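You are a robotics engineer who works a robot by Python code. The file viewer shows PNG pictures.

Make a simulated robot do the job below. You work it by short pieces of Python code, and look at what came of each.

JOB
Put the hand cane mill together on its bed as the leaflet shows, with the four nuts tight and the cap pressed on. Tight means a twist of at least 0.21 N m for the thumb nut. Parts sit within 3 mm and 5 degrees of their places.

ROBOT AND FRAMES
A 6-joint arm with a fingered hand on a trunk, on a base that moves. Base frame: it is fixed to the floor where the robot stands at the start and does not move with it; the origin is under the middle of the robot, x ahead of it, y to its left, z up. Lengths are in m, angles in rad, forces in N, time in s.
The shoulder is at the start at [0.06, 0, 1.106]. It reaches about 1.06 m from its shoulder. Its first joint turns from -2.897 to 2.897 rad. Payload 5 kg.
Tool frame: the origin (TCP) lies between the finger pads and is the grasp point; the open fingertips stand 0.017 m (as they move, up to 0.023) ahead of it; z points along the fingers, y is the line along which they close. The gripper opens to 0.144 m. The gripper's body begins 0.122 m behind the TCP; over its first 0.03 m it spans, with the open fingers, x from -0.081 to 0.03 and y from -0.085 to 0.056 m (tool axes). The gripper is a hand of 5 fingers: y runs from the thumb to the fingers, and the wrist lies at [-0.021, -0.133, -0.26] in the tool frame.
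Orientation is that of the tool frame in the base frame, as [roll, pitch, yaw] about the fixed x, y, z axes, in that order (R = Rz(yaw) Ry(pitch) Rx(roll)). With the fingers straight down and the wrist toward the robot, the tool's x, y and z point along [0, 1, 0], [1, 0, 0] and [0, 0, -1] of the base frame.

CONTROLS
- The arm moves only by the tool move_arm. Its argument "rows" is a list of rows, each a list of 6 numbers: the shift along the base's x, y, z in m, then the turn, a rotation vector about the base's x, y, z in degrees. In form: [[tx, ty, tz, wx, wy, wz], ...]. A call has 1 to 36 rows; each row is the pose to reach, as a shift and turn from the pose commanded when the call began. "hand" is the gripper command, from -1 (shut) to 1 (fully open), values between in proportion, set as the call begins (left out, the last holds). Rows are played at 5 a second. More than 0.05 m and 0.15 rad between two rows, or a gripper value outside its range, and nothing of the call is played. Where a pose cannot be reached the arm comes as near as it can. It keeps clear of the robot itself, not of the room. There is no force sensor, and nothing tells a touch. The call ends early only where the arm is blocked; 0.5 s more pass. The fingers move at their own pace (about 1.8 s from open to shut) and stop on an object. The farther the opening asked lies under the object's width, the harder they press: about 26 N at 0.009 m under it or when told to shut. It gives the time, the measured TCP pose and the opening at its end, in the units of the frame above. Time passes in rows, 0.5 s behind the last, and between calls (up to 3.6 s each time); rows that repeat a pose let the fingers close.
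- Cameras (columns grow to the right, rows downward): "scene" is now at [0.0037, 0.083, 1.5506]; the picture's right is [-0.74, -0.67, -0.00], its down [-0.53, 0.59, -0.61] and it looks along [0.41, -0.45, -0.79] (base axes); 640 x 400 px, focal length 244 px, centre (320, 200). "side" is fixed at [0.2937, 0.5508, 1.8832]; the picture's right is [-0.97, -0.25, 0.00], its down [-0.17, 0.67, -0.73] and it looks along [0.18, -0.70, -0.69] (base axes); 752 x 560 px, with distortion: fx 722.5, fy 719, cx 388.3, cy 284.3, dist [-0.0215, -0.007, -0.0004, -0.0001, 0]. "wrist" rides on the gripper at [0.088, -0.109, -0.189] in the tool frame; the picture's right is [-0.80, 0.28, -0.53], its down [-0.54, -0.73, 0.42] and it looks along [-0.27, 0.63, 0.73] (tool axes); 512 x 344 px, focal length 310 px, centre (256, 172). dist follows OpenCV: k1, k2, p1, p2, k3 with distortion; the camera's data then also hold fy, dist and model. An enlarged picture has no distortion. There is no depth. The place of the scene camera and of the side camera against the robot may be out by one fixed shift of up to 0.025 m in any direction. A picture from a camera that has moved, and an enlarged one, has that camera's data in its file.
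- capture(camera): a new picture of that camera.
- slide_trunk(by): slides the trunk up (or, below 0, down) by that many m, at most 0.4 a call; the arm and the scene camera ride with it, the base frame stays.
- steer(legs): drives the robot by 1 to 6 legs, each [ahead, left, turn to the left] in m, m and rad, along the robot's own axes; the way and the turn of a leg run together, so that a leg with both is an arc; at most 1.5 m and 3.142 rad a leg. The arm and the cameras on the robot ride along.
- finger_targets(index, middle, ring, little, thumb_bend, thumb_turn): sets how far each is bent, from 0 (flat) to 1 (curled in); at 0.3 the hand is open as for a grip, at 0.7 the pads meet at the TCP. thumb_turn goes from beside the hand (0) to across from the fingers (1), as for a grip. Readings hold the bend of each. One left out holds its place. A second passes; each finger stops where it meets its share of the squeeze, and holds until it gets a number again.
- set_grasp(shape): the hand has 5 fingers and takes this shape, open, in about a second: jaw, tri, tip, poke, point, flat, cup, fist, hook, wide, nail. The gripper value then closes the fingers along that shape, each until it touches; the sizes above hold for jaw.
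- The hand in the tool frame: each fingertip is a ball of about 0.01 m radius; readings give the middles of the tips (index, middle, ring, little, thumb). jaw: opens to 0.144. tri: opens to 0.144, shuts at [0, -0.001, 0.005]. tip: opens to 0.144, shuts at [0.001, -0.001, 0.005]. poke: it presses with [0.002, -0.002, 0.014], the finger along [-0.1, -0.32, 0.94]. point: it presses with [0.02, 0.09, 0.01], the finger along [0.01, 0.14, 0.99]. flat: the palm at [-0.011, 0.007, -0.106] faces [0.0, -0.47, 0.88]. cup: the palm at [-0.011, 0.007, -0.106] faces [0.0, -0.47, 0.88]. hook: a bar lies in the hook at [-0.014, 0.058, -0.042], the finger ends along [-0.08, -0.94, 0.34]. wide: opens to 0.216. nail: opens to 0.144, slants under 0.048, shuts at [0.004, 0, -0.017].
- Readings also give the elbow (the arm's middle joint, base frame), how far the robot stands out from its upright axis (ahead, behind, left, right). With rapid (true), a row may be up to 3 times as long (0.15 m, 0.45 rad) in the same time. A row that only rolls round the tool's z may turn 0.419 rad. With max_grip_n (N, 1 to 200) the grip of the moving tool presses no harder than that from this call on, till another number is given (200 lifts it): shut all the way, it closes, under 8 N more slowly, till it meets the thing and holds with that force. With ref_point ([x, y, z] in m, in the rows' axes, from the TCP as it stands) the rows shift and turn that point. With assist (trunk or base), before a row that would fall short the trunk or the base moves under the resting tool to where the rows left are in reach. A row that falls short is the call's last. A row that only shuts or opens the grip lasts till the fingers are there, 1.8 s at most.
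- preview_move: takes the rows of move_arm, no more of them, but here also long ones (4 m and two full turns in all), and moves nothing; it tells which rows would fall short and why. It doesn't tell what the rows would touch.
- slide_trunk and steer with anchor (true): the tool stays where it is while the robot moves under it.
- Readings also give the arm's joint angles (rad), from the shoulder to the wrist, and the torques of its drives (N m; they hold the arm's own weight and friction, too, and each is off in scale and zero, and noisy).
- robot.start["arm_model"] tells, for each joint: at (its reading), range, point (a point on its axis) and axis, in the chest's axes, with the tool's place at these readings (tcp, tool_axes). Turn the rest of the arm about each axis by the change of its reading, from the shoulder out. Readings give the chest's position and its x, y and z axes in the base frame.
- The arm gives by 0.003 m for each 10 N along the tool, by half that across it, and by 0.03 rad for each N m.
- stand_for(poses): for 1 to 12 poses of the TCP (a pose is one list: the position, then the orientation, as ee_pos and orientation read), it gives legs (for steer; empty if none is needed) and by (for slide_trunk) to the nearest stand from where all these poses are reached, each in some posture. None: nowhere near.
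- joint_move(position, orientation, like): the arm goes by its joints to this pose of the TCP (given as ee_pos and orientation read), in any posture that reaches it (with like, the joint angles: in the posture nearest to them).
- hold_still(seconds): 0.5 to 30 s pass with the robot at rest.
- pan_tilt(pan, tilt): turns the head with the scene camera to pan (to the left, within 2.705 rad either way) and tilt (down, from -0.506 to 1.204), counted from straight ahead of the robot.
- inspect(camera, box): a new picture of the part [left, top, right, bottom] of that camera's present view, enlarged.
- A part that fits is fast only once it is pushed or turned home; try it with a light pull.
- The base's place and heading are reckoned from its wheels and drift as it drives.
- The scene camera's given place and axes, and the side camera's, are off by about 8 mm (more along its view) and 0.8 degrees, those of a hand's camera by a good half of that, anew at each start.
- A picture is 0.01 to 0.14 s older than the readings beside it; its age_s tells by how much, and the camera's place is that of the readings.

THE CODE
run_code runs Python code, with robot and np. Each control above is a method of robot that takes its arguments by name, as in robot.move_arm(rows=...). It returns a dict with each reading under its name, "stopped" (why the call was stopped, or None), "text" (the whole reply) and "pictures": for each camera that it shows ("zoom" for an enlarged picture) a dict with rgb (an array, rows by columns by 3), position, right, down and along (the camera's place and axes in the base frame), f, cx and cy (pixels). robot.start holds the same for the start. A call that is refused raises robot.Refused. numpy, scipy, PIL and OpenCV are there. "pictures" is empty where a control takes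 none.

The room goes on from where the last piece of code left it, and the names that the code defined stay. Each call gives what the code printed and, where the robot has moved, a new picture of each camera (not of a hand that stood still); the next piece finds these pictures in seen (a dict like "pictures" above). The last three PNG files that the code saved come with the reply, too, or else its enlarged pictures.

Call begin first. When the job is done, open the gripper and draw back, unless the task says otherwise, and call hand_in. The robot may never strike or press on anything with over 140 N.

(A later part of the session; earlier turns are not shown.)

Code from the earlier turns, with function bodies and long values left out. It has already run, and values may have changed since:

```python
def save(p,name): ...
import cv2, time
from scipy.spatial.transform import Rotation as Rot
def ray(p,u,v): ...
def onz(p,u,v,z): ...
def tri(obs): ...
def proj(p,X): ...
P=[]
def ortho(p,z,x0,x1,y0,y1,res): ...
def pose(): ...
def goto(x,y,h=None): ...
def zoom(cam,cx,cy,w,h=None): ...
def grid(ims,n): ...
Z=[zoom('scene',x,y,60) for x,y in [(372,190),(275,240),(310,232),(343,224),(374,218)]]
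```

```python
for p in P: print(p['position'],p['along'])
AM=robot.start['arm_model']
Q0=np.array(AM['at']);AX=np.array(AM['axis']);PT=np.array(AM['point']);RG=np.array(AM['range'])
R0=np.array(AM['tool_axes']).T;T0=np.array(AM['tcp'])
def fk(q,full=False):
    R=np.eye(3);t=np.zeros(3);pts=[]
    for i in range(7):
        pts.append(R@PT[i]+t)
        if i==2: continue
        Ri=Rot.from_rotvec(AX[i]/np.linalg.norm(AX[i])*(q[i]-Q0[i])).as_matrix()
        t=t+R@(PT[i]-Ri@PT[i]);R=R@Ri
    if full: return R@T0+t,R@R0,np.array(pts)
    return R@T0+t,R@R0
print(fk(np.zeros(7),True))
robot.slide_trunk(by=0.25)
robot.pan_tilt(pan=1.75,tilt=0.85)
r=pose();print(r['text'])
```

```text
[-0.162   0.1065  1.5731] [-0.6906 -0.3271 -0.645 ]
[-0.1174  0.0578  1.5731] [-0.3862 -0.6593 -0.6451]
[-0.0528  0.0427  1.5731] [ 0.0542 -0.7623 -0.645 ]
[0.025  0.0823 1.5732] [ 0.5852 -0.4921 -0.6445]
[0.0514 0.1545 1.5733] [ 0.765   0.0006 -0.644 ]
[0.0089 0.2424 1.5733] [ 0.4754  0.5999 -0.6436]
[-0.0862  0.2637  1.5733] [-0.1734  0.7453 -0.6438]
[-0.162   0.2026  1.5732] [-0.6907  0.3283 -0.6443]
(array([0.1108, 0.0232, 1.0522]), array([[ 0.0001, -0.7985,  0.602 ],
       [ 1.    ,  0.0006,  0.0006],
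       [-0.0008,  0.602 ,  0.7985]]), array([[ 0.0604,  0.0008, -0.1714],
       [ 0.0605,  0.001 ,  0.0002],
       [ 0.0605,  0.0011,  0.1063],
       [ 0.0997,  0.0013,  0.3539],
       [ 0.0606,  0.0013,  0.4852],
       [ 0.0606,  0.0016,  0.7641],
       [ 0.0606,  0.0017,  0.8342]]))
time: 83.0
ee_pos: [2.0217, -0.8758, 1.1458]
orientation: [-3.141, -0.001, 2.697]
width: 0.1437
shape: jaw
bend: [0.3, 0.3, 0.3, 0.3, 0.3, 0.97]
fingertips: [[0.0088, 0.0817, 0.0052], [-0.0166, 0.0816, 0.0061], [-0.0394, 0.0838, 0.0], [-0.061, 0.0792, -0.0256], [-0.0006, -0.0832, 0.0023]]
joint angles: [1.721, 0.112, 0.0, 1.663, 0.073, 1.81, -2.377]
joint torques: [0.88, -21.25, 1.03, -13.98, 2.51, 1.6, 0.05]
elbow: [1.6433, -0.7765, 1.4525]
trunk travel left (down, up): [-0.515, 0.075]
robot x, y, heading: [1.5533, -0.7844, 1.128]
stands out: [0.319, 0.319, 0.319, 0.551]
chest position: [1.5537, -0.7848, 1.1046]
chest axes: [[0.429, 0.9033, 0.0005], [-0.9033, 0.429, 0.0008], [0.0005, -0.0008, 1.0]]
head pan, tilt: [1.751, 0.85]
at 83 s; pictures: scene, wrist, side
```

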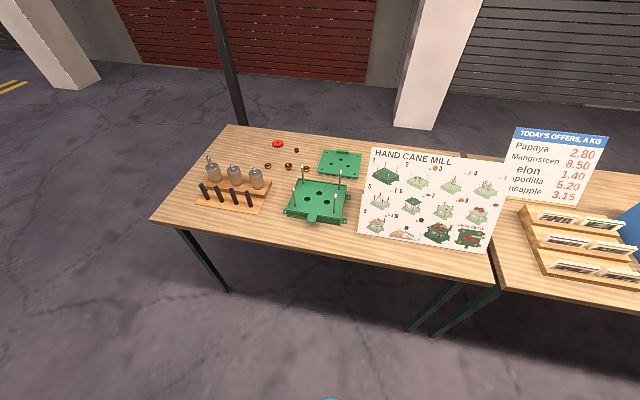

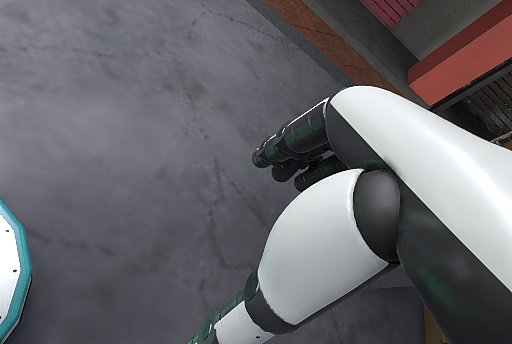

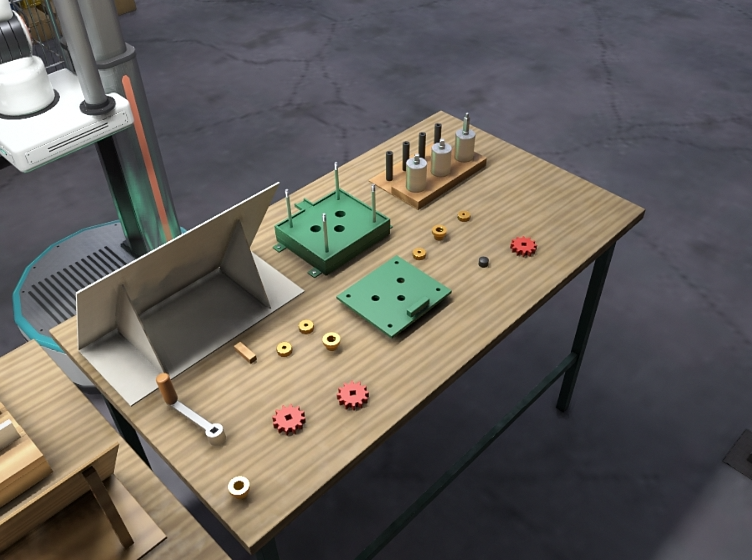

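```python
sd=seen['side'];sc=seen['scene']
def fit2d(A,B):
    A=np.array(A)[:,:2];B=np.array(B)[:,:2];a=A-A.mean(0);b=B-B.mean(0)
    th=np.arctan2((a[:,0]*b[:,1]-a[:,1]*b[:,0]).sum(),(a*b).sum());R=np.array([[np.cos(th),-np.sin(th)],[np.sin(th),np.cos(th)]])
    t=B.mean(0)-R@A.mean(0);return th,t,A@R.T+t-B
for z in [0.80,0.81,0.82,0.83]:
    C=np.array([onz(sc,u,v,z) for u,v in [(150,219),(228,124),(459,153),(494,284)]])
    D=np.array([onz(sd,u,v,z) for u,v in [(442,111),(645,211),(251,553),(51,331)]])
    print(z,np.linalg.norm(C-np.roll(C,1,0),axis=1),np.linalg.norm(D-np.roll(D,1,0),axis=1))
z=0.82
C=np.array([onz(sc,u,v,z) for u,v in [(150,219),(228,124),(459,153),(494,284)]])
D=np.array([onz(sd,u,v,z) for u,v in [(442,111),(645,211),(251,553),(51,331)]])
TB=[[0,0],[0,.66],[1.2,.66],[1.2,0]]
print(fit2d(TB,C));th,t,_=fit2d(TB,D);print(th,t,_)
def totab(X): 
    R=np.array([[np.cos(th),-np.sin(th)],[np.sin(th),np.cos(th)]]);return R.T@(X[:2]-t)
for n,u,v,h in [('bedc',332,224,.045),('king',466,133,.075),('r1',442,146,.075),('r2',416,162,.075),('sp1',438,124,.08),('sp4',389,152,.08),('nutA',464,214,.012),('bushA',439,229,.02),('nutB',420,251,.012),('cap',484,259,.014),('gearA',524,243,.01),('plate',395,293,.01),('nutC',307,324,.012),('nutD',284,347,.012),('bushB',331,338,.02),('gearB',353,393,.01),('gearC',289,417,.01),('bushC',239,485,.02),('crankhub',215,429,.02),('crankhandle',164,376,.07),('leafTL',279,183,.26),('leafTR',78,293,.26),('leafbase',304,291,0),('leafbase2',131,402,0)]:
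    print(n,totab(onz(sd,u,v,z+h)))
print(tri([(sc,372,147),(sd,279,183)]),tri([(sc,505,162),(sd,78,293)]))
save(zoom('side',70,150,260),'a.png')
```

```text
0.8 [1.236  0.6865 1.2436 0.6807] [1.2256 0.6737 1.2198 0.6737]
0.81 [1.2196 0.6774 1.2272 0.6717] [1.2143 0.6675 1.2085 0.6675]
0.82 [1.2033 0.6683 1.2107 0.6627] [1.203  0.6613 1.1973 0.6613]
0.83 [1.1869 0.6592 1.1943 0.6537] [1.1917 0.6551 1.186  0.6551]
(np.float64(1.0987491015798951), array([ 0.5878, -1.2206]), array([[-0.0028,  0.0005],
       [ 0.0085,  0.0045],
       [-0.0013, -0.0025],
       [-0.0043, -0.0024]]))
1.0536599360027108 [ 0.6095 -1.2743] [[ 0.0003  0.0084]
 [-0.006  -0.0051]
 [ 0.0011 -0.006 ]
 [ 0.0046  0.0026]]
bedc [0.6035 0.1977]
king [0.1347 0.1965]
r1 [0.2239 0.1928]
r2 [0.3219 0.1945]
sp1 [0.158  0.1212]
sp4 [0.3415 0.1221]
nutA [0.3336 0.3615]
bushA [0.425  0.3627]
nutB [0.5055 0.3776]
cap [0.4293 0.4981]
gearA [0.3193 0.5259]
plate [0.6403 0.4297]
nutC [0.8292 0.3669]
nutD [0.9011 0.3815]
bushB [0.8261 0.4351]
gearB [0.8846 0.5576]
gearC [1.0012 0.5149]
bushC [1.15   0.5671]
crankhub [1.1117 0.4488]
crankhandle [1.1226 0.3263]
leafTL [0.7633 0.2397]
leafTR [1.1821 0.2428]
leafbase [0.7629 0.28  ]
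leafbase2 [1.1778 0.2756]
(array([ 0.7556, -0.4435,  1.1177]), [0.00017403814178265466, 0.00017403814178268895]) (array([ 0.9297, -0.1012,  1.1205]), [0.019537632496911015, 0.019537632496911105])
at 83 s; pictures: a.png
```

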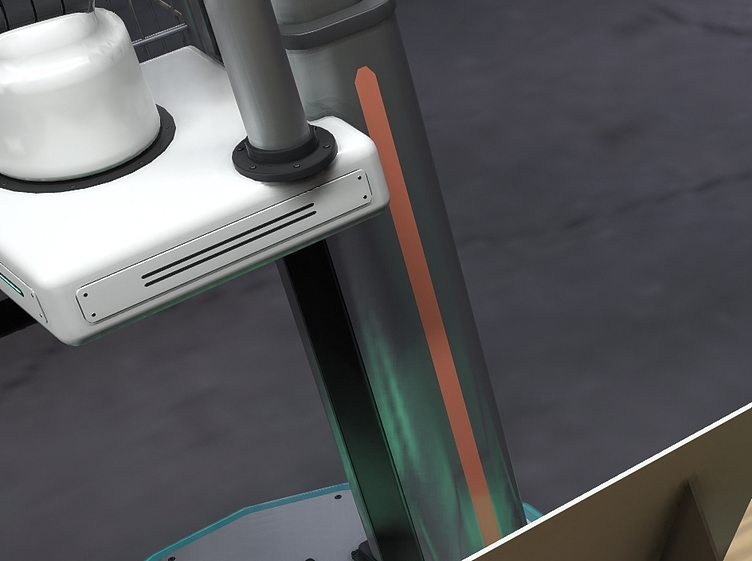

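```python
TH,TT=1.0987,np.array([0.5878,-1.2206])
def Rz(a): return Rot.from_euler('z',a).as_matrix()
def t2o(u,v): return TT+Rz(TH)[:2,:2]@np.array([u,v])
x,y=t2o(0.48,-0.40)
goto(x,y,TH+np.radians(60))
robot.pan_tilt(pan=0.1,tilt=0.9)
r=pose();print(r['text'])
```

```text
[1.1658, -0.9668, 2.17] None
time: 91.3
ee_pos: [1.4801, -0.6095, 1.1467]
orientation: [-3.141, -0.002, -2.544]
width: 0.1437
shape: jaw
bend: [0.3, 0.3, 0.3, 0.3, 0.3, 0.97]
fingertips: [[0.0088, 0.0817, 0.0052], [-0.0166, 0.0816, 0.0061], [-0.0394, 0.0838, 0.0], [-0.0608, 0.0803, -0.0264], [-0.0006, -0.0832, 0.0023]]
joint angles: [1.721, 0.112, 0.0, 1.662, 0.073, 1.81, -2.377]
joint torques: [1.04, -20.46, 1.12, -14.0, 2.45, 1.48, 0.12]
elbow: [1.2023, -0.8903, 1.452]
trunk travel left (down, up): [-0.514, 0.076]
robot x, y, heading: [1.1658, -0.9668, 2.168]
stands out: [0.319, 0.319, 0.319, 0.551]
chest position: [1.1679, -0.9708, 1.1052]
chest axes: [[-0.5635, 0.8261, 0.0005], [-0.8261, -0.5635, 0.0008], [0.0009, 0.0001, 1.0]]
head pan, tilt: [0.098, 0.899]
at 91 s; pictures: scene, wrist, side
```

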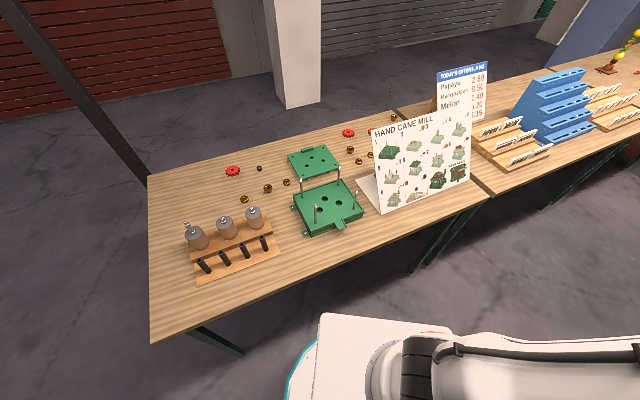

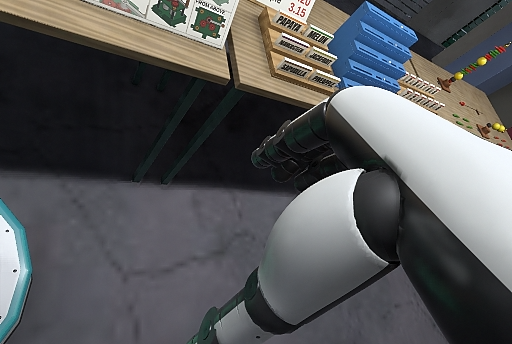

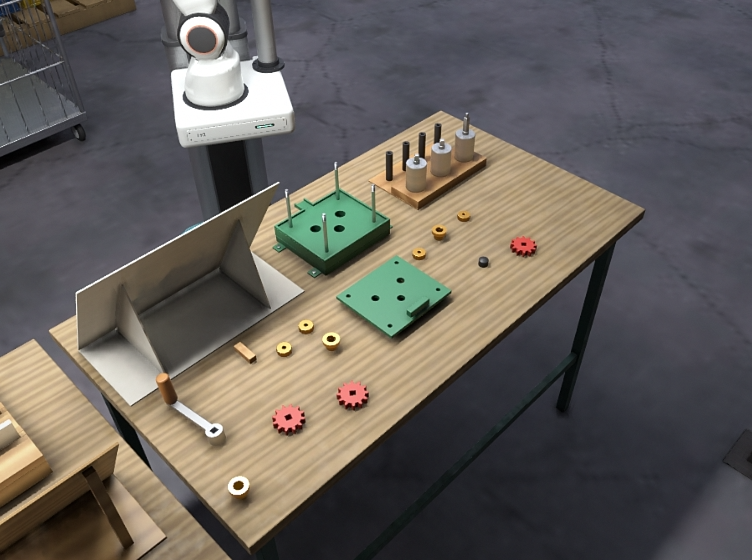

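```python
class G: pass
g=G(); g.TH=TH; g.TT=np.array([TT[0],TT[1],0.]); g.last=pose()
def W2O(p): return Rz(g.TH)@np.array(p,float)+g.TT
def O2W(p): return Rz(-g.TH)@(np.array(p,float)-g.TT)
def Rd(psi,tx=0,ty=0):
    a=np.radians(psi);R=np.array([[-np.sin(a),np.cos(a),0],[np.cos(a),np.sin(a),0],[0,0,-1.]]).T
    return R@Rot.from_euler('xy',[tx,ty],degrees=True).as_matrix()
def meas(r=None):
    r=r or g.last
    return O2W(r['ee_pos']),Rz(-g.TH)@Rot.from_euler('xyz',r['orientation']).as_matrix()
def psi_of(R): return np.degrees(np.arctan2(R[1,1],R[0,1]))
g.cp=np.array(g.last['ee_pos']);g.cR=Rot.from_euler('xyz',g.last['orientation']).as_matrix()   # commanded pose, odom frame
def cmd(): return O2W(g.cp),Rz(-g.TH)@g.cR
def resync():
    g.cp=np.array(g.last['ee_pos']);g.cR=Rot.from_euler('xyz',g.last['orientation']).as_matrix()
def mkrows(wps,step,astep,p0=None,R0_=None):
    p0=g.cp if p0 is None else p0;R0_=g.cR if R0_ is None else R0_
    out=[];pp,RR=p0,R0_
    for p,R in wps:
        p=W2O(p);R=Rz(g.TH)@R;w=Rot.from_matrix(R@RR.T).as_rotvec()
        n=max(1,int(np.ceil(max(np.linalg.norm(p-pp)/step,np.linalg.norm(w)/np.radians(astep))-1e-6)))
        for k in range(1,n+1): out.append((pp+(p-pp)*k/n,Rot.from_rotvec(w*k/n).as_matrix()@RR))
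        pp,RR=p,R
    return out
def torows(ps): return [[*map(float,p-g.cp),*map(float,Rot.from_matrix(R@g.cR.T).as_rotvec(degrees=True))] for p,R in ps]
class Stop(Exception): pass
def path(wps,step=0.03,astep=6,hold=0,**kw):
    ps=mkrows(wps,step,astep);ps+= [ps[-1]]*hold
    for i in range(0,len(ps),36):
        ch=ps[i:i+36];r=robot.move_arm(rows=torows(ch),**kw);g.last=r;kw={}
        if r['stopped']:
            resync();print('STOPPED',r['stopped'],meas()[0]);raise Stop(r['stopped'])
        g.cp,g.cR=ch[-1]
    return r
def mv(p=None,R=None,d=None,**kw):
    cp,cR=cmd()
    p=cp if p is None else np.array(p,float)
    if d is not None: p=p+np.array(d)
    if R is None: R=cR
    elif np.isscalar(R): R=Rd(R)
    return path([(p,R)],**kw)
def st(r=None):
    r=r or g.last;p,R=meas(r);cp,cR=cmd()
    print('t%.0f'%r['time'],'p',p,'psi %.1f'%psi_of(R),'err mm',np.round((p-cp)*1e3,1),'deg',np.round(Rot.from_matrix(R@cR.T).as_rotvec(degrees=True),2),'w',r['width'],'q',np.round(r['joint angles'],2),'chest z',r['chest position'][2])
print(meas())
p,R=meas();mv(d=[0,0,0.08]);st()
path([([0.80,-0.15,1.22],Rd(10)),([0.55,0.08,1.2],Rd(50)),([0.45,0.1,1.15],Rd(60))]);st()
print(g.last['text'])
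```

```text
(array([ 0.95  , -0.5168,  1.1467]), array([[-0.877 ,  0.4804, -0.002 ],
       [ 0.4804,  0.8771,  0.0004],
       [ 0.002 , -0.0006, -1.    ]]))
t93 p [ 0.9494 -0.5175  1.2263] psi 61.3 err mm [-0.7 -0.7 -0.4] deg [-0.05 -0.1   0.06] w 0.1437 q [ 1.72  0.11  0.    1.47 -0.04  2.03 -2.37] chest z 1.1051
t95 p [ 0.8696 -0.3241  1.2224] psi 34.3 err mm [ 419.6 -424.1   72.4] deg [  0.06   0.1  -25.7 ] w 0.1437 q [ 1.33 -0.52  0.    2.06  0.11  1.42 -1.36] chest z 1.105
time: 94.9
ee_pos: [1.2719, -0.5935, 1.2224]
orientation: [3.142, -0.002, -3.015]
width: 0.1437
shape: jaw
bend: [0.3, 0.3, 0.3, 0.3, 0.3, 0.97]
fingertips: [[0.0088, 0.0817, 0.0052], [-0.0166, 0.0816, 0.0061], [-0.0394, 0.0838, 0.0], [-0.0608, 0.0803, -0.0264], [-0.0006, -0.0832, 0.0023]]
joint angles: [1.332, -0.522, 0.0, 2.061, 0.108, 1.417, -1.356]
joint torques: [1.2, -6.88, 0.93, -15.83, 2.02, -0.43, -0.03]
elbow: [1.0366, -1.024, 1.4305]
out of reach, approached as far as the arm can: row 8 (row 8: the arm would meet the robot's body; short by 0.017 m and 0.035 rad)
joints allow a turn about the tool's z of: [0.0, -1.222]
trunk travel left (down, up): [-0.514, 0.076]
robot x, y, heading: [1.1658, -0.9668, 2.168]
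stands out: [0.346, 0.319, 0.319, 0.404]
chest position: [1.166, -0.9706, 1.105]
chest axes: [[-0.5635, 0.8261, 0.0002], [-0.8261, -0.5635, 0.0], [0.0001, -0.0002, 1.0]]
head pan, tilt: [0.098, 0.899]
at 95 s; pictures: scene, wrist, side
```

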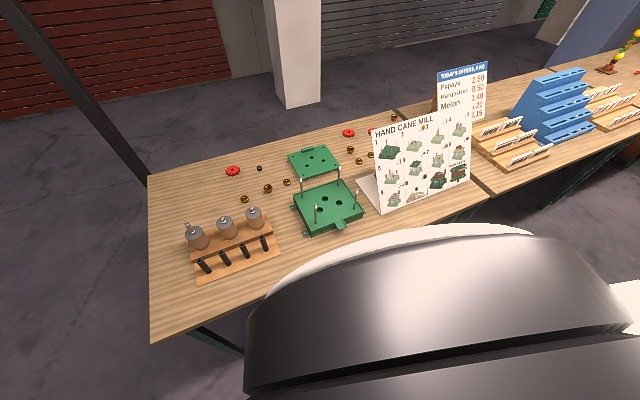

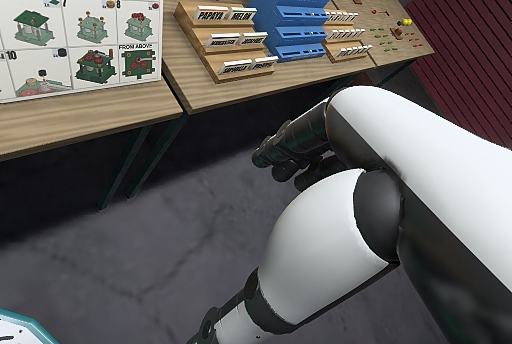

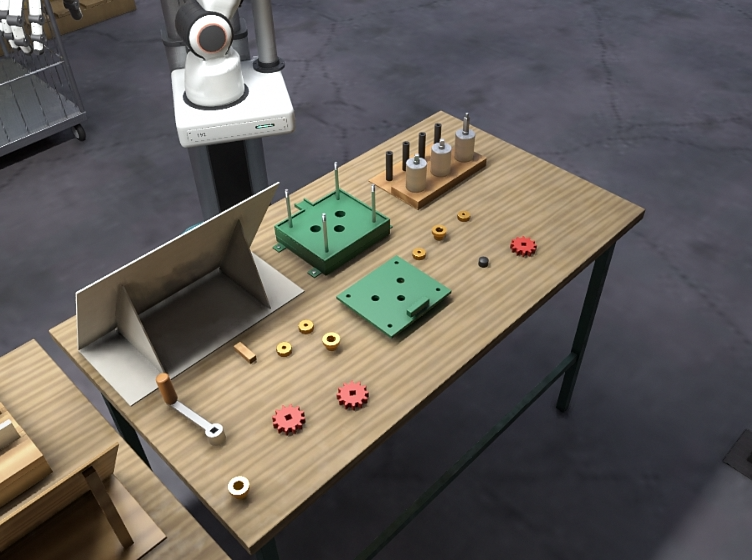

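```python
resync()
def path(wps,step=0.03,astep=6,hold=0,**kw):
    ps=mkrows(wps,step,astep);ps+= [ps[-1]]*hold
    for i in range(0,len(ps),36):
        ch=ps[i:i+36];r=robot.move_arm(rows=torows(ch),**kw);g.last=r;kw={}
        g.pics=r['pictures']
        if r['stopped'] or 'out of reach' in r['text']:
            resync();print('STOPPED',r['stopped'],meas()[0],[l for l in r['text'].split('\n') if 'reach' in l or 'block' in l]);raise Stop(r['stopped'])
        g.cp,g.cR=ch[-1]
    return r
def prev(wps,step=0.08,astep=15):
    ps=mkrows(wps,step,astep)
    return robot.preview_move(rows=torows(ps[:36]))['text']
from scipy.optimize import least_squares
def chest(r=None):
    r=r or g.last
    return O2W(r['chest position']),Rz(-g.TH)@np.array(r['chest axes']).T
print(g.last['chest axes'],type(g.last['chest axes']))
def ik(p,R,q0=None,ch=None):
    cp,cR=ch or chest()
    pl=cR.T@(np.array(p)-cp);Rl=cR.T@R
    q=np.array(g.last['joint angles'] if q0 is None else q0,float);idx=[0,1,3,4,5,6]
    def f(x):
        qq=q.copy();qq[idx]=x;a,B=fk(qq);return np.r_[a-pl,0.3*Rot.from_matrix(B@Rl.T).as_rotvec()]
    s=least_squares(f,np.clip(q[idx],RG[idx,0]+1e-3,RG[idx,1]-1e-3),bounds=(RG[idx,0],RG[idx,1]));q[idx]=s.x
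    return q,np.linalg.norm(s.fun)
a,B=fk(np.array(g.last['joint angles']));cp,cR=chest();print(cp,cR,cR@a+cp,cR.T@a+cp,meas()[0])
wp=[([0.92,-0.25,1.24],Rd(45)),([0.80,-0.02,1.26],Rd(45)),([0.58,0.18,1.24],Rd(45)),([0.5,0.22,1.15],Rd(45))]
print(prev(wp))
```

```text
[[-0.5635, 0.8261, 0.0002], [-0.8261, -0.5635, 0.0], [0.0001, -0.0002, 1.0]] <class 'list'>
[ 0.4856 -0.4013  1.105 ] [[ 0.4795 -0.8775 -0.0001]
 [ 0.8775  0.4795 -0.0002]
 [ 0.0002  0.      1.    ]] [ 0.8687 -0.3233  1.2236] [ 0.3443 -0.7657  1.2235] [ 0.8696 -0.3241  1.2224]
would fall short: row 1, 2, 3, 4, 5, 6, 7, 8, 9, 10, 11, 12 (row 1: the arm would meet the robot's body; short by 0.046 m and 0.087 rad; another posture of the arm reaches the last pose; with assist the robot looks for a place from which the rows are in reach)
fingertips at the last pose, as now bent (base frame): [[0.584, -0.6, 1.147], [0.607, -0.591, 1.146], [0.629, -0.583, 1.152], [0.651, -0.579, 1.179], [0.643, -0.753, 1.149]]
at 95 s; pictures: scene, wrist, side
```

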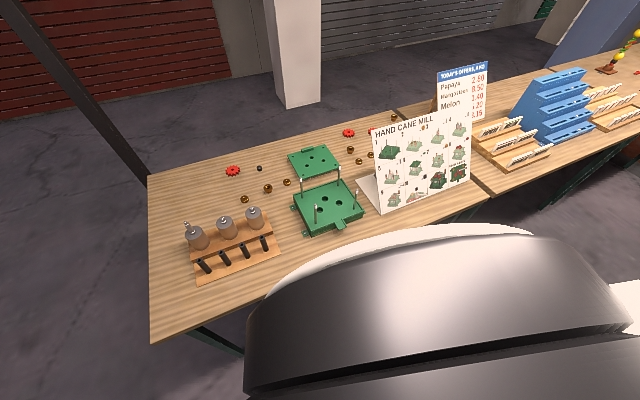

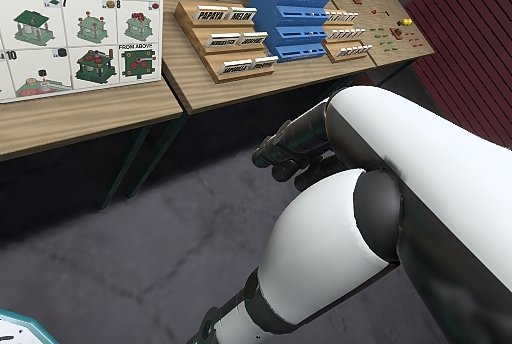

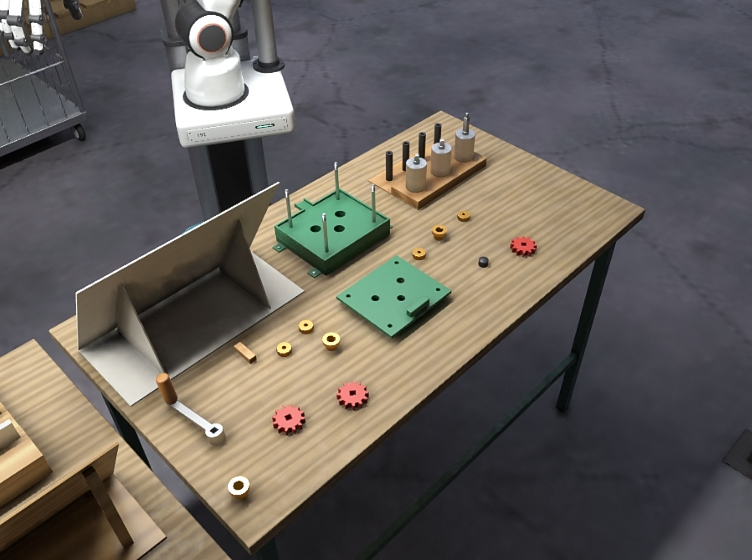

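```python
wp=[([1.02,-0.30,1.24],Rd(34)),([0.93,-0.05,1.26],Rd(45)),([0.62,0.2,1.24],Rd(55)),([0.5,0.22,1.15],Rd(60))]
for p,R in wp: print(ik(p,R))
t=prev(wp);print(t)
if 'fall short' not in t: path(wp);st();print(g.last['text'])
```

```text
(array([ 1.18  , -0.1103,  0.    ,  1.6822,  0.0946,  1.2879, -1.174 ]), np.float64(5.720564904169894e-13))
(array([ 0.562 , -0.171 ,  0.    ,  1.6919, -0.1249,  1.1767, -0.6516]), np.float64(1.4553816443412328e-08))
(array([-0.3889, -0.0582,  0.    ,  1.6277, -0.6726,  1.1921,  0.2721]), np.float64(1.1798060764433012e-09))
(array([-0.6389, -0.0075,  0.    ,  1.7921, -0.7751,  1.034 ,  0.6122]), np.float64(3.030389004260507e-09))
would fall short: row 1, 2, 3, 4, 5, 6, 7, 8, 9, 10, 11, 12, 13 (row 1: the arm would meet the robot's body; short by 0.074 m and 0.0 rad; another posture of the arm reaches the last pose; with assist the robot looks for a place from which the rows are in reach)
fingertips at the last pose, as now bent (base frame): [[0.566, -0.611, 1.147], [0.586, -0.597, 1.146], [0.605, -0.584, 1.152], [0.625, -0.574, 1.179], [0.663, -0.744, 1.149]]
at 95 s; pictures: scene, wrist, side
```

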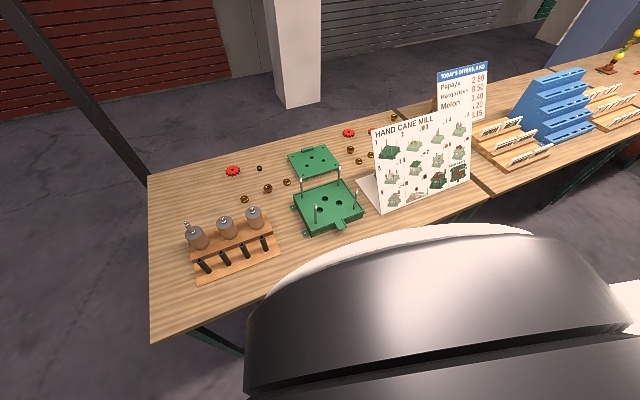

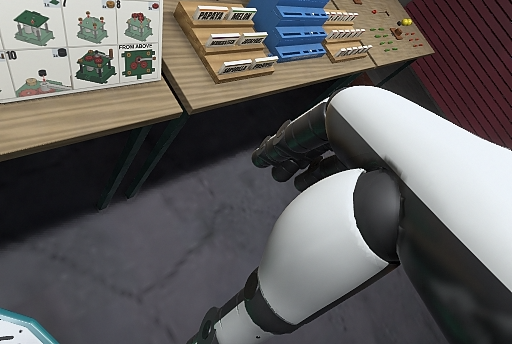

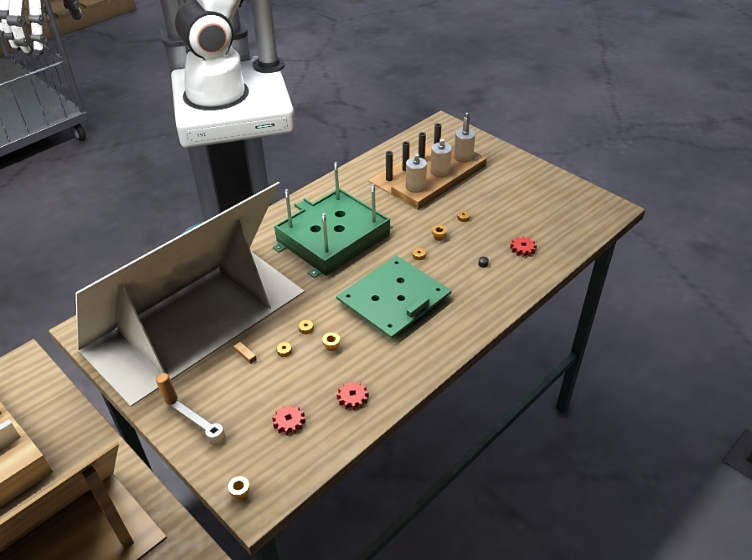

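```python
p,R=cmd()
for d,ps in [([0.02,0,0],34),([0.02,-0.02,0],37),([0.02,-0.03,0],34),([0,-0.02,0],37),([0.02,0,-0.03],34),([0,0,-0.03],34),([0.02,0,0],25)]:
    print(d,ps,prev([(p+d,Rd(ps))]).split('\n')[0][:150])
```

```text
[0.02, 0, 0] 34 would fall short: row 1 (row 1: the arm would meet the robot's body; short by 0.017 m and 0.0 rad; the last pose is in reach with the trunk moved by -
[0.02, -0.02, 0] 37 every row is in reach
[0.02, -0.03, 0] 34 every row is in reach
[0, -0.02, 0] 37 every row is in reach
[0.02, 0, -0.03] 34 would fall short: row 1 (row 1: the arm would meet the robot's body; short by 0.029 m and 0.0 rad; the last pose is in reach with the trunk moved by -
[0, 0, -0.03] 34 every row is in reach
[0.02, 0, 0] 25 would fall short: row 1 (row 1: the arm would meet the robot's body; short by 0.019 m and 0.157 rad; the last pose is in reach with the trunk moved by
at 95 s; pictures: scene, wrist, side
```

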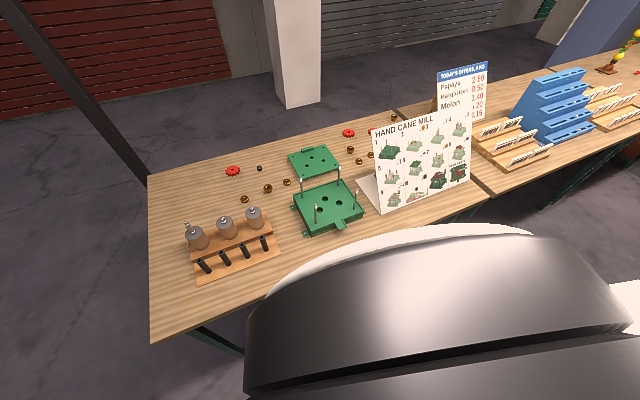

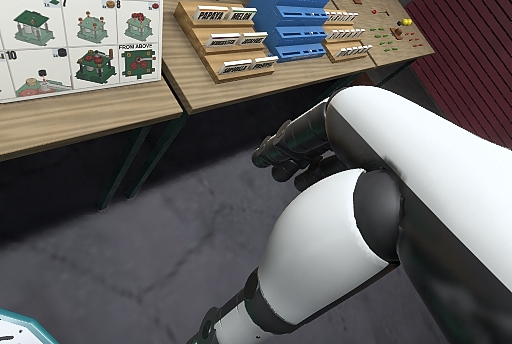

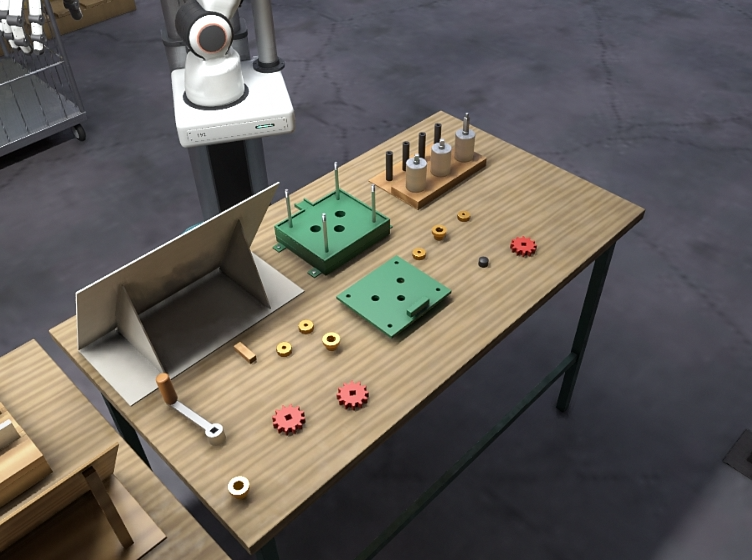

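```python
wp=[([0.92,-0.40,1.22],Rd(38)),([1.06,-0.38,1.23],Rd(34)),([0.97,-0.05,1.26],Rd(45)),([0.62,0.24,1.24],Rd(55)),([0.5,0.22,1.15],Rd(60))]
t=prev(wp);print(t)
if 'fall short' not in t: path(wp);st();print(g.last['text'])
```

```text
every row is in reach
fingertips at the last pose, as now bent (base frame): [[0.566, -0.611, 1.147], [0.586, -0.597, 1.146], [0.605, -0.584, 1.152], [0.625, -0.574, 1.179], [0.663, -0.744, 1.149]]
t105 p [0.4999 0.2218 1.153 ] psi 59.8 err mm [-0.1  1.8  3. ] deg [-0.42 -0.42 -0.2 ] w 0.1437 q [-0.64 -0.    0.    1.78 -0.79  1.06  0.61] chest z 1.1046
time: 105.1
ee_pos: [0.6176, -0.6745, 1.153]
orientation: [-3.139, 0.01, -2.57]
width: 0.1437
shape: jaw
bend: [0.3, 0.3, 0.3, 0.3, 0.3, 0.97]
fingertips: [[0.0088, 0.0817, 0.0052], [-0.0166, 0.0816, 0.0061], [-0.0394, 0.0838, 0.0], [-0.0608, 0.0803, -0.0264], [-0.0006, -0.0832, 0.0023]]
joint angles: [-0.644, -0.002, 0.0, 1.777, -0.789, 1.059, 0.606]
joint torques: [0.96, -21.03, 1.61, -16.02, -1.56, -1.97, 0.08]
elbow: [1.0955, -0.9086, 1.458]
joints allow a turn about the tool's z of: [1.571, -2.443]
trunk travel left (down, up): [-0.514, 0.076]
robot x, y, heading: [1.1658, -0.9668, 2.168]
stands out: [0.66, 0.319, 0.397, 0.319]
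chest position: [1.165, -0.9702, 1.1046]
chest axes: [[-0.5634, 0.8262, -0.0007], [-0.8262, -0.5634, -0.0012], [-0.0013, -0.0001, 1.0]]
head pan, tilt: [0.098, 0.899]
at 105 s; pictures: scene, wrist, side
```

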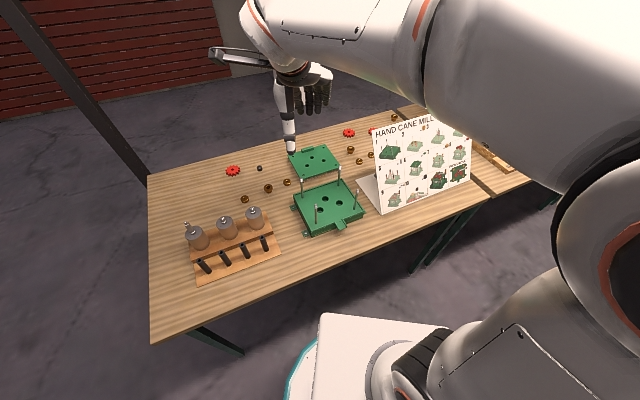

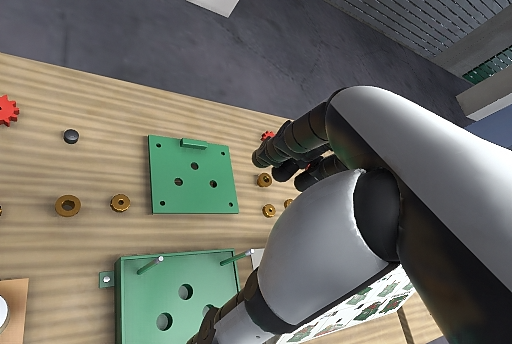

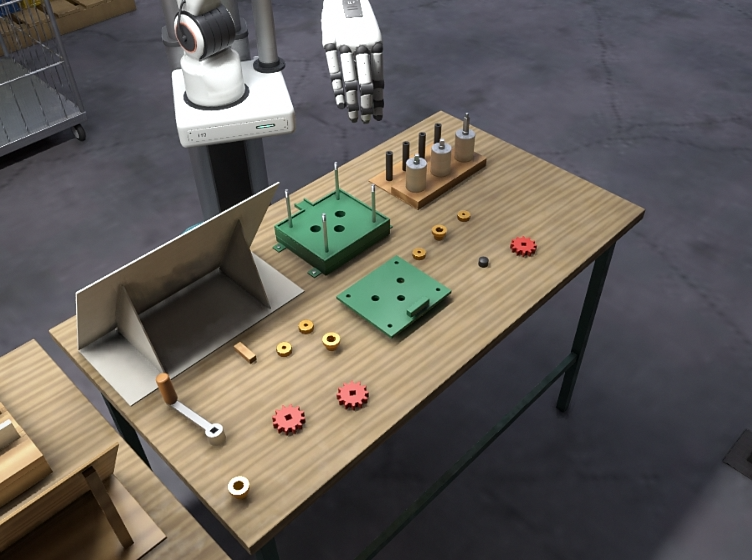

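```python
g.last=pose();st()
mv([0.5,0.27,1.10],-20,hold=2);st()
g.last=pose();st()
ims=[];wr=[]
for sh in ['tip','nail','tri']:
    r=robot.set_grasp(shape=sh)
    for h in [1,0,-0.5,-0.75,-1]:
        r=mv(hand=h,hold=6)
        print(sh,h,r['width'],r['bend'],r['fingertips'])
        if h==-0.5:
            uv=proj(r['pictures']['side'],r['ee_pos'])[0] if 'side' in r['pictures'] else (360,130)
            ims.append(cv2.resize(zoom('side',uv[0],uv[1]-25,200)['rgb'],(512,381)));wr.append(robot.capture(camera='wrist')['pictures']['wrist']['rgb'])
save(grid(ims+wr,3),'a.png')
```

```text
t106 p [0.5005 0.2216 1.1526] psi 59.9 err mm [0.5 1.6 2.6] deg [-0.32 -0.14 -0.14] w 0.1437 q [-0.64 -0.    0.    1.78 -0.78  1.06  0.6 ] chest z 1.1046
t109 p [0.5016 0.2702 1.1018] psi -20.1 err mm [1.6 0.2 1.8] deg [-0.1   0.07 -0.14] w 0.1437 q [-0.72  0.66  0.    1.   -1.39  2.3   1.25] chest z 1.1046
t109 p [0.5015 0.2703 1.1019] psi -20.0 err mm [1.5 0.3 1.9] deg [-0.12  0.01 -0.02] w 0.1437 q [-0.72  0.65  0.    1.   -1.39  2.3   1.25] chest z 1.1046
tip 1 0.1359 [0.31, 0.93, 0.95, 0.96, 0.3, 0.97] [[0.0003, 0.0813, 0.0042], [-0.0134, -0.0059, -0.0671], [-0.0353, -0.0098, -0.0777], [-0.0521, -0.0117, -0.0871], [-0.0006, -0.0832, 0.0023]]
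tip 0 0.0723 [0.5, 0.93, 0.95, 0.96, 0.5, 1.0] [[0.0006, 0.0456, 0.0052], [-0.0128, -0.0045, -0.067], [-0.0353, -0.0098, -0.0777], [-0.0511, -0.0118, -0.0868], [-0.0006, -0.0481, 0.0036]]
tip -0.5 0.0354 [0.6, 0.93, 0.95, 0.96, 0.6, 1.0] [[-0.0001, 0.0264, 0.0048], [-0.0118, -0.0052, -0.0658], [-0.0353, -0.0098, -0.0777], [-0.052, -0.0119, -0.0877], [0.0, -0.0287, 0.0043]]
tip -0.75 0.0174 [0.65, 0.93, 0.95, 0.96, 0.65, 1.0] [[0.0014, 0.0175, 0.0062], [-0.0117, -0.0055, -0.0669], [-0.0352, -0.0096, -0.0791], [-0.052, -0.0119, -0.0877], [0.0003, -0.0194, 0.0035]]
tip -1 0.0 [0.7, 1.0, 1.0, 1.0, 0.71, 1.0] [[0.0025, 0.0049, 0.0058], [-0.0118, -0.0045, -0.0822], [-0.0359, -0.007, -0.092], [-0.0516, -0.0074, -0.0996], [-0.0011, -0.0091, 0.0028]]
nail 1 0.144 [0.3, 0.93, 0.95, 0.96, 0.31, 0.97] [[-0.0002, 0.0815, 0.0031], [-0.0115, -0.0061, -0.0674], [-0.0345, -0.0107, -0.0783], [-0.0508, -0.0124, -0.088], [0.0001, -0.0829, 0.0028]]
nail 0 0.0717 [0.5, 0.93, 0.95, 0.96, 0.52, 1.0] [[0.0001, 0.0462, 0.005], [-0.0115, -0.0061, -0.0674], [-0.0345, -0.0107, -0.0783], [-0.0522, -0.012, -0.0879], [0.0002, -0.0473, 0.0042]]
nail -0.5 0.0336 [0.7, 0.93, 0.95, 0.96, 0.48, 1.0] [[0.0034, 0.029, -0.0165], [-0.0115, -0.0061, -0.0674], [-0.0345, -0.0107, -0.0783], [-0.0522, -0.012, -0.0879], [0.0014, -0.0291, -0.0166]]
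nail -0.75 0.0176 [0.73, 0.93, 0.95, 0.96, 0.51, 1.0] [[0.0036, 0.0189, -0.0146], [-0.013, -0.0046, -0.0667], [-0.0359, -0.0096, -0.0787], [-0.0522, -0.012, -0.0879], [0.0029, -0.0199, -0.0185]]
nail -1 0.0 [0.75, 1.0, 1.0, 1.0, 0.57, 1.0] [[0.0048, 0.0064, -0.0163], [-0.0121, -0.0035, -0.0836], [-0.0352, -0.006, -0.0938], [-0.052, -0.008, -0.1005], [0.0034, -0.0102, -0.0179]]
tri 1 0.137 [0.3, 0.3, 0.95, 0.96, 0.33, 0.98] [[0.0126, 0.0824, 0.0058], [-0.0119, 0.082, 0.0073], [-0.0354, -0.0095, -0.0787], [-0.0518, -0.0119, -0.0875], [-0.0002, -0.0823, 0.0031]]
tri 0 0.0721 [0.5, 0.5, 0.95, 0.96, 0.5, 1.0] [[0.0124, 0.0465, 0.005], [-0.0114, 0.0462, 0.0051], [-0.0344, -0.0105, -0.0787], [-0.0512, -0.0117, -0.0876], [0.0002, -0.0467, 0.0034]]
tri -0.5 0.0358 [0.6, 0.6, 0.95, 0.96, 0.6, 1.0] [[0.0121, 0.0287, 0.0064], [-0.0118, 0.0276, 0.0054], [-0.0344, -0.0105, -0.0787], [-0.0517, -0.0124, -0.0884], [0.0, -0.0294, 0.0041]]
tri -0.75 0.0194 [0.65, 0.65, 0.95, 0.96, 0.65, 1.0] [[0.0112, 0.0195, 0.0049], [-0.0128, 0.0196, 0.0056], [-0.0344, -0.0105, -0.0787], [-0.0517, -0.0124, -0.0884], [-0.0002, -0.0203, 0.0042]]
tri -1 0.0 [0.71, 0.71, 1.0, 1.0, 0.71, 1.0] [[0.0135, 0.006, 0.0051], [-0.0135, 0.0038, 0.0039], [-0.0353, -0.0075, -0.0932], [-0.0531, -0.0081, -0.0999], [0.0006, -0.0038, 0.0029]]
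at 148 s; pictures: scene, wrist, side, a.png
```

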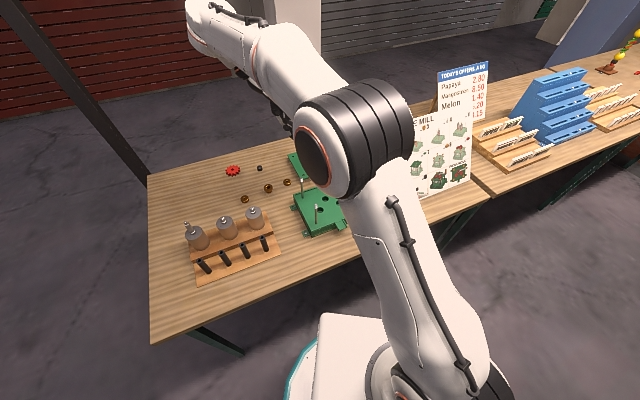

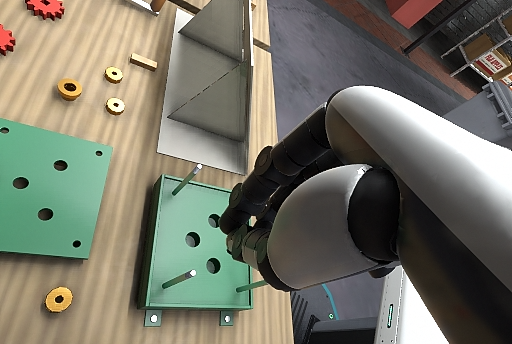

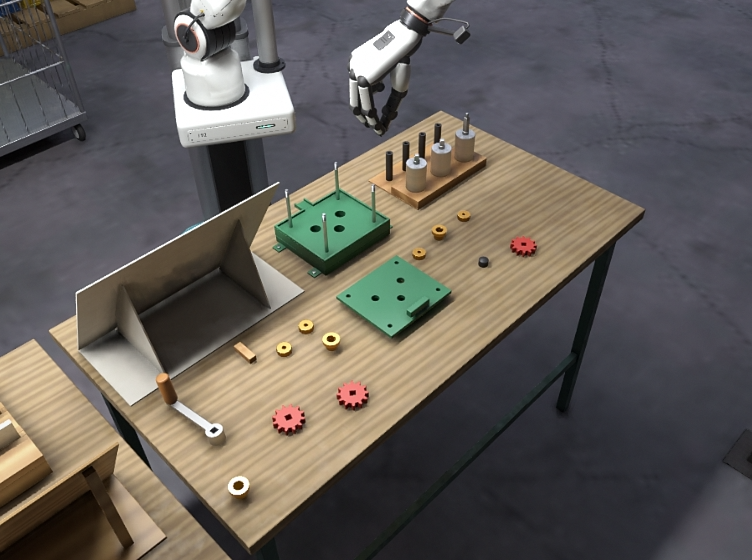

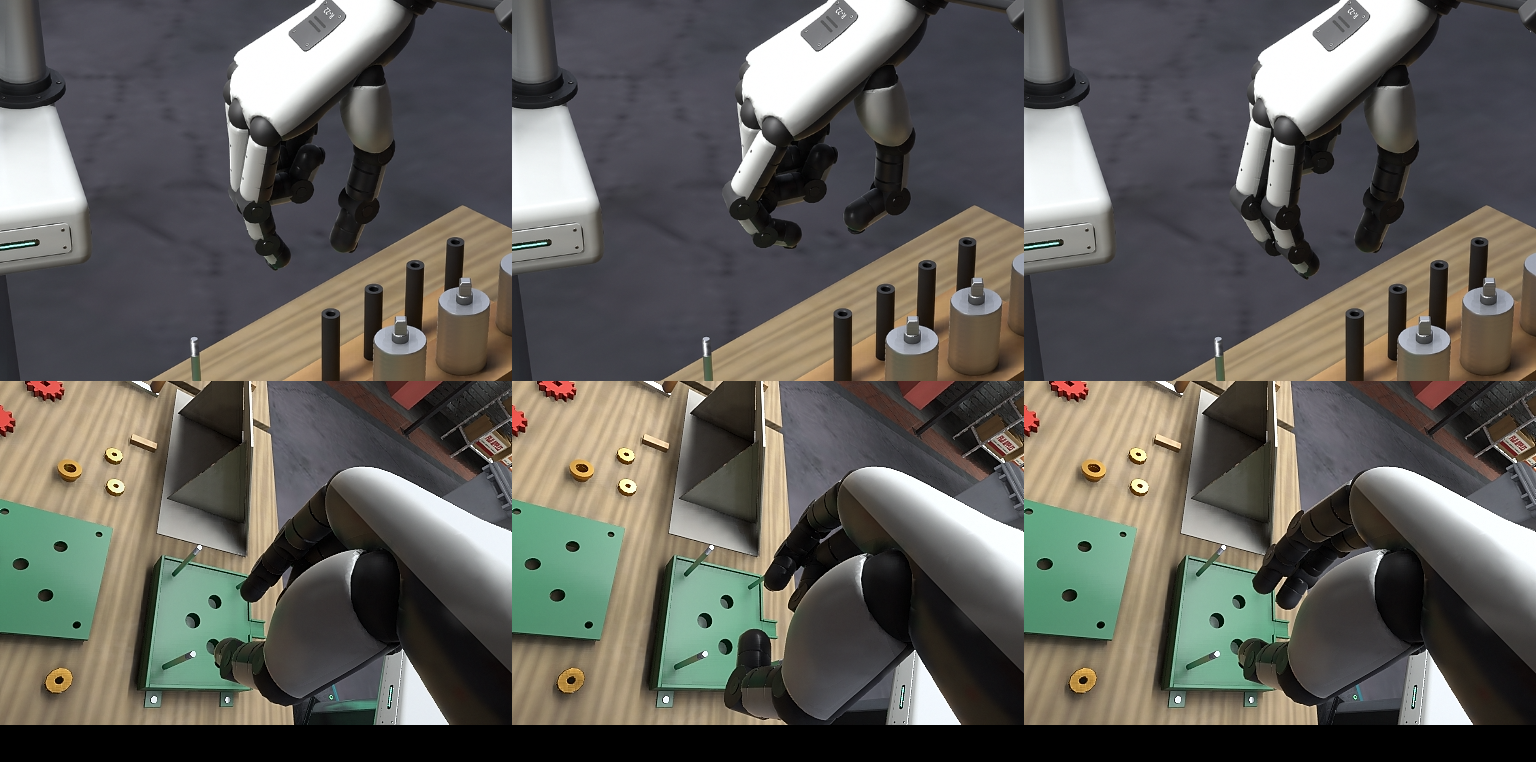

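```python
g.cal={'wrist':np.zeros(6),'scene':np.zeros(6),'side':None}
class View:
    def __init__(s,p,cam):
        s.cam=cam;s.rgb=p['rgb'];s.f=p['f'];s.fy=p.get('fy',p['f']) or p['f'];s.cx=p['cx'];s.cy=p['cy'];s.dist=p.get('dist')
        s.C0=O2W(p['position']);M=Rz(-g.TH)@np.array([p['right'],p['down'],p['along']]).T
        u,_,vt=np.linalg.svd(M);s.R0=u@vt;s.tool=meas();s.extra=np.zeros(6);s.upd()
    def upd(s,c=None):
        if s.cam=='side':
            c=g.cal['side'] if c is None else c
            s.C=c[:3].copy();s.R=Rot.from_rotvec(c[3:]).as_matrix()
        else:
            c=(g.cal[s.cam] if c is None else c)+s.extra
            s.C=s.C0+s.R0@c[:3];s.R=s.R0@Rot.from_rotvec(c[3:]).as_matrix()
        return s
    def d(s): return dict(position=s.C,right=s.R[:,0],down=s.R[:,1],along=s.R[:,2],f=s.f,fy=s.fy,cx=s.cx,cy=s.cy,dist=s.dist,rgb=s.rgb)
    def proj(s,X): return proj(s.d(),X)
    def onz(s,u,v,z): return onz(s.d(),u,v,z)
    def ray(s,u,v): return ray(s.d(),u,v)
# first guess of the side camera in the table frame
sd=seen['side'];Ms=np.array([sd['right'],sd['down'],sd['along']]).T
g.cal['side']=np.r_[Rz(-th)@(sd['position']-np.r_[t_side:=fit2d(TB,D)[1],0]),Rot.from_matrix(Rz(-th)@Ms).as_rotvec()]
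print(g.cal['side'])
def cap(cam): return View(robot.capture(camera=cam)['pictures'][cam],cam)
def look(cam,X,size=None,mag=None,full=None):
    full=full or cap(cam);uv=full.proj(X)[0];H,Wd=full.rgb.shape[:2]
    dep=(np.array(X)-full.C)@full.R[:,2]
    w=Wd/mag if mag else min(Wd,size*full.f/dep)
    return View(zoom(cam,uv[0],uv[1],w),cam)
robot.set_grasp(shape='tip');mv(hand=0.2,hold=3)
vs=[look('side',[0.6,0.2,0.89],0.30),look('side',[0.64,0.43,0.83],0.28)]
save(grid([v.rgb for v in vs],2),'a.png')
mv([0.56,0.24,1.07],20,hold=3);st()
w0=cap('wrist');save(cv2.resize(w0.rgb,None,fx=2,fy=2,interpolation=cv2.INTER_CUBIC),'b.png')
z=look('wrist',[0.6,0.2,0.89],mag=2);print(z.f,z.cx,z.cy,z.C-w0.C,z.R-w0.R)
```

```text
[ 1.4292  1.1774  1.8832 -1.0248 -2.4253  1.0444]
t153 p [0.5602 0.2433 1.0713] psi 19.7 err mm [0.2 3.3 1.3] deg [-0.29 -0.2  -0.26] w 0.0877 q [-0.64  0.27  0.    1.65 -1.09  1.39  1.23] chest z 1.1046
620.0 330.0 0.0 [0. 0. 0.] [[0. 0. 0.]
 [0. 0. 0.]
 [0. 0. 0.]]
at 153 s; pictures: scene, wrist, side, a.png, b.png
```

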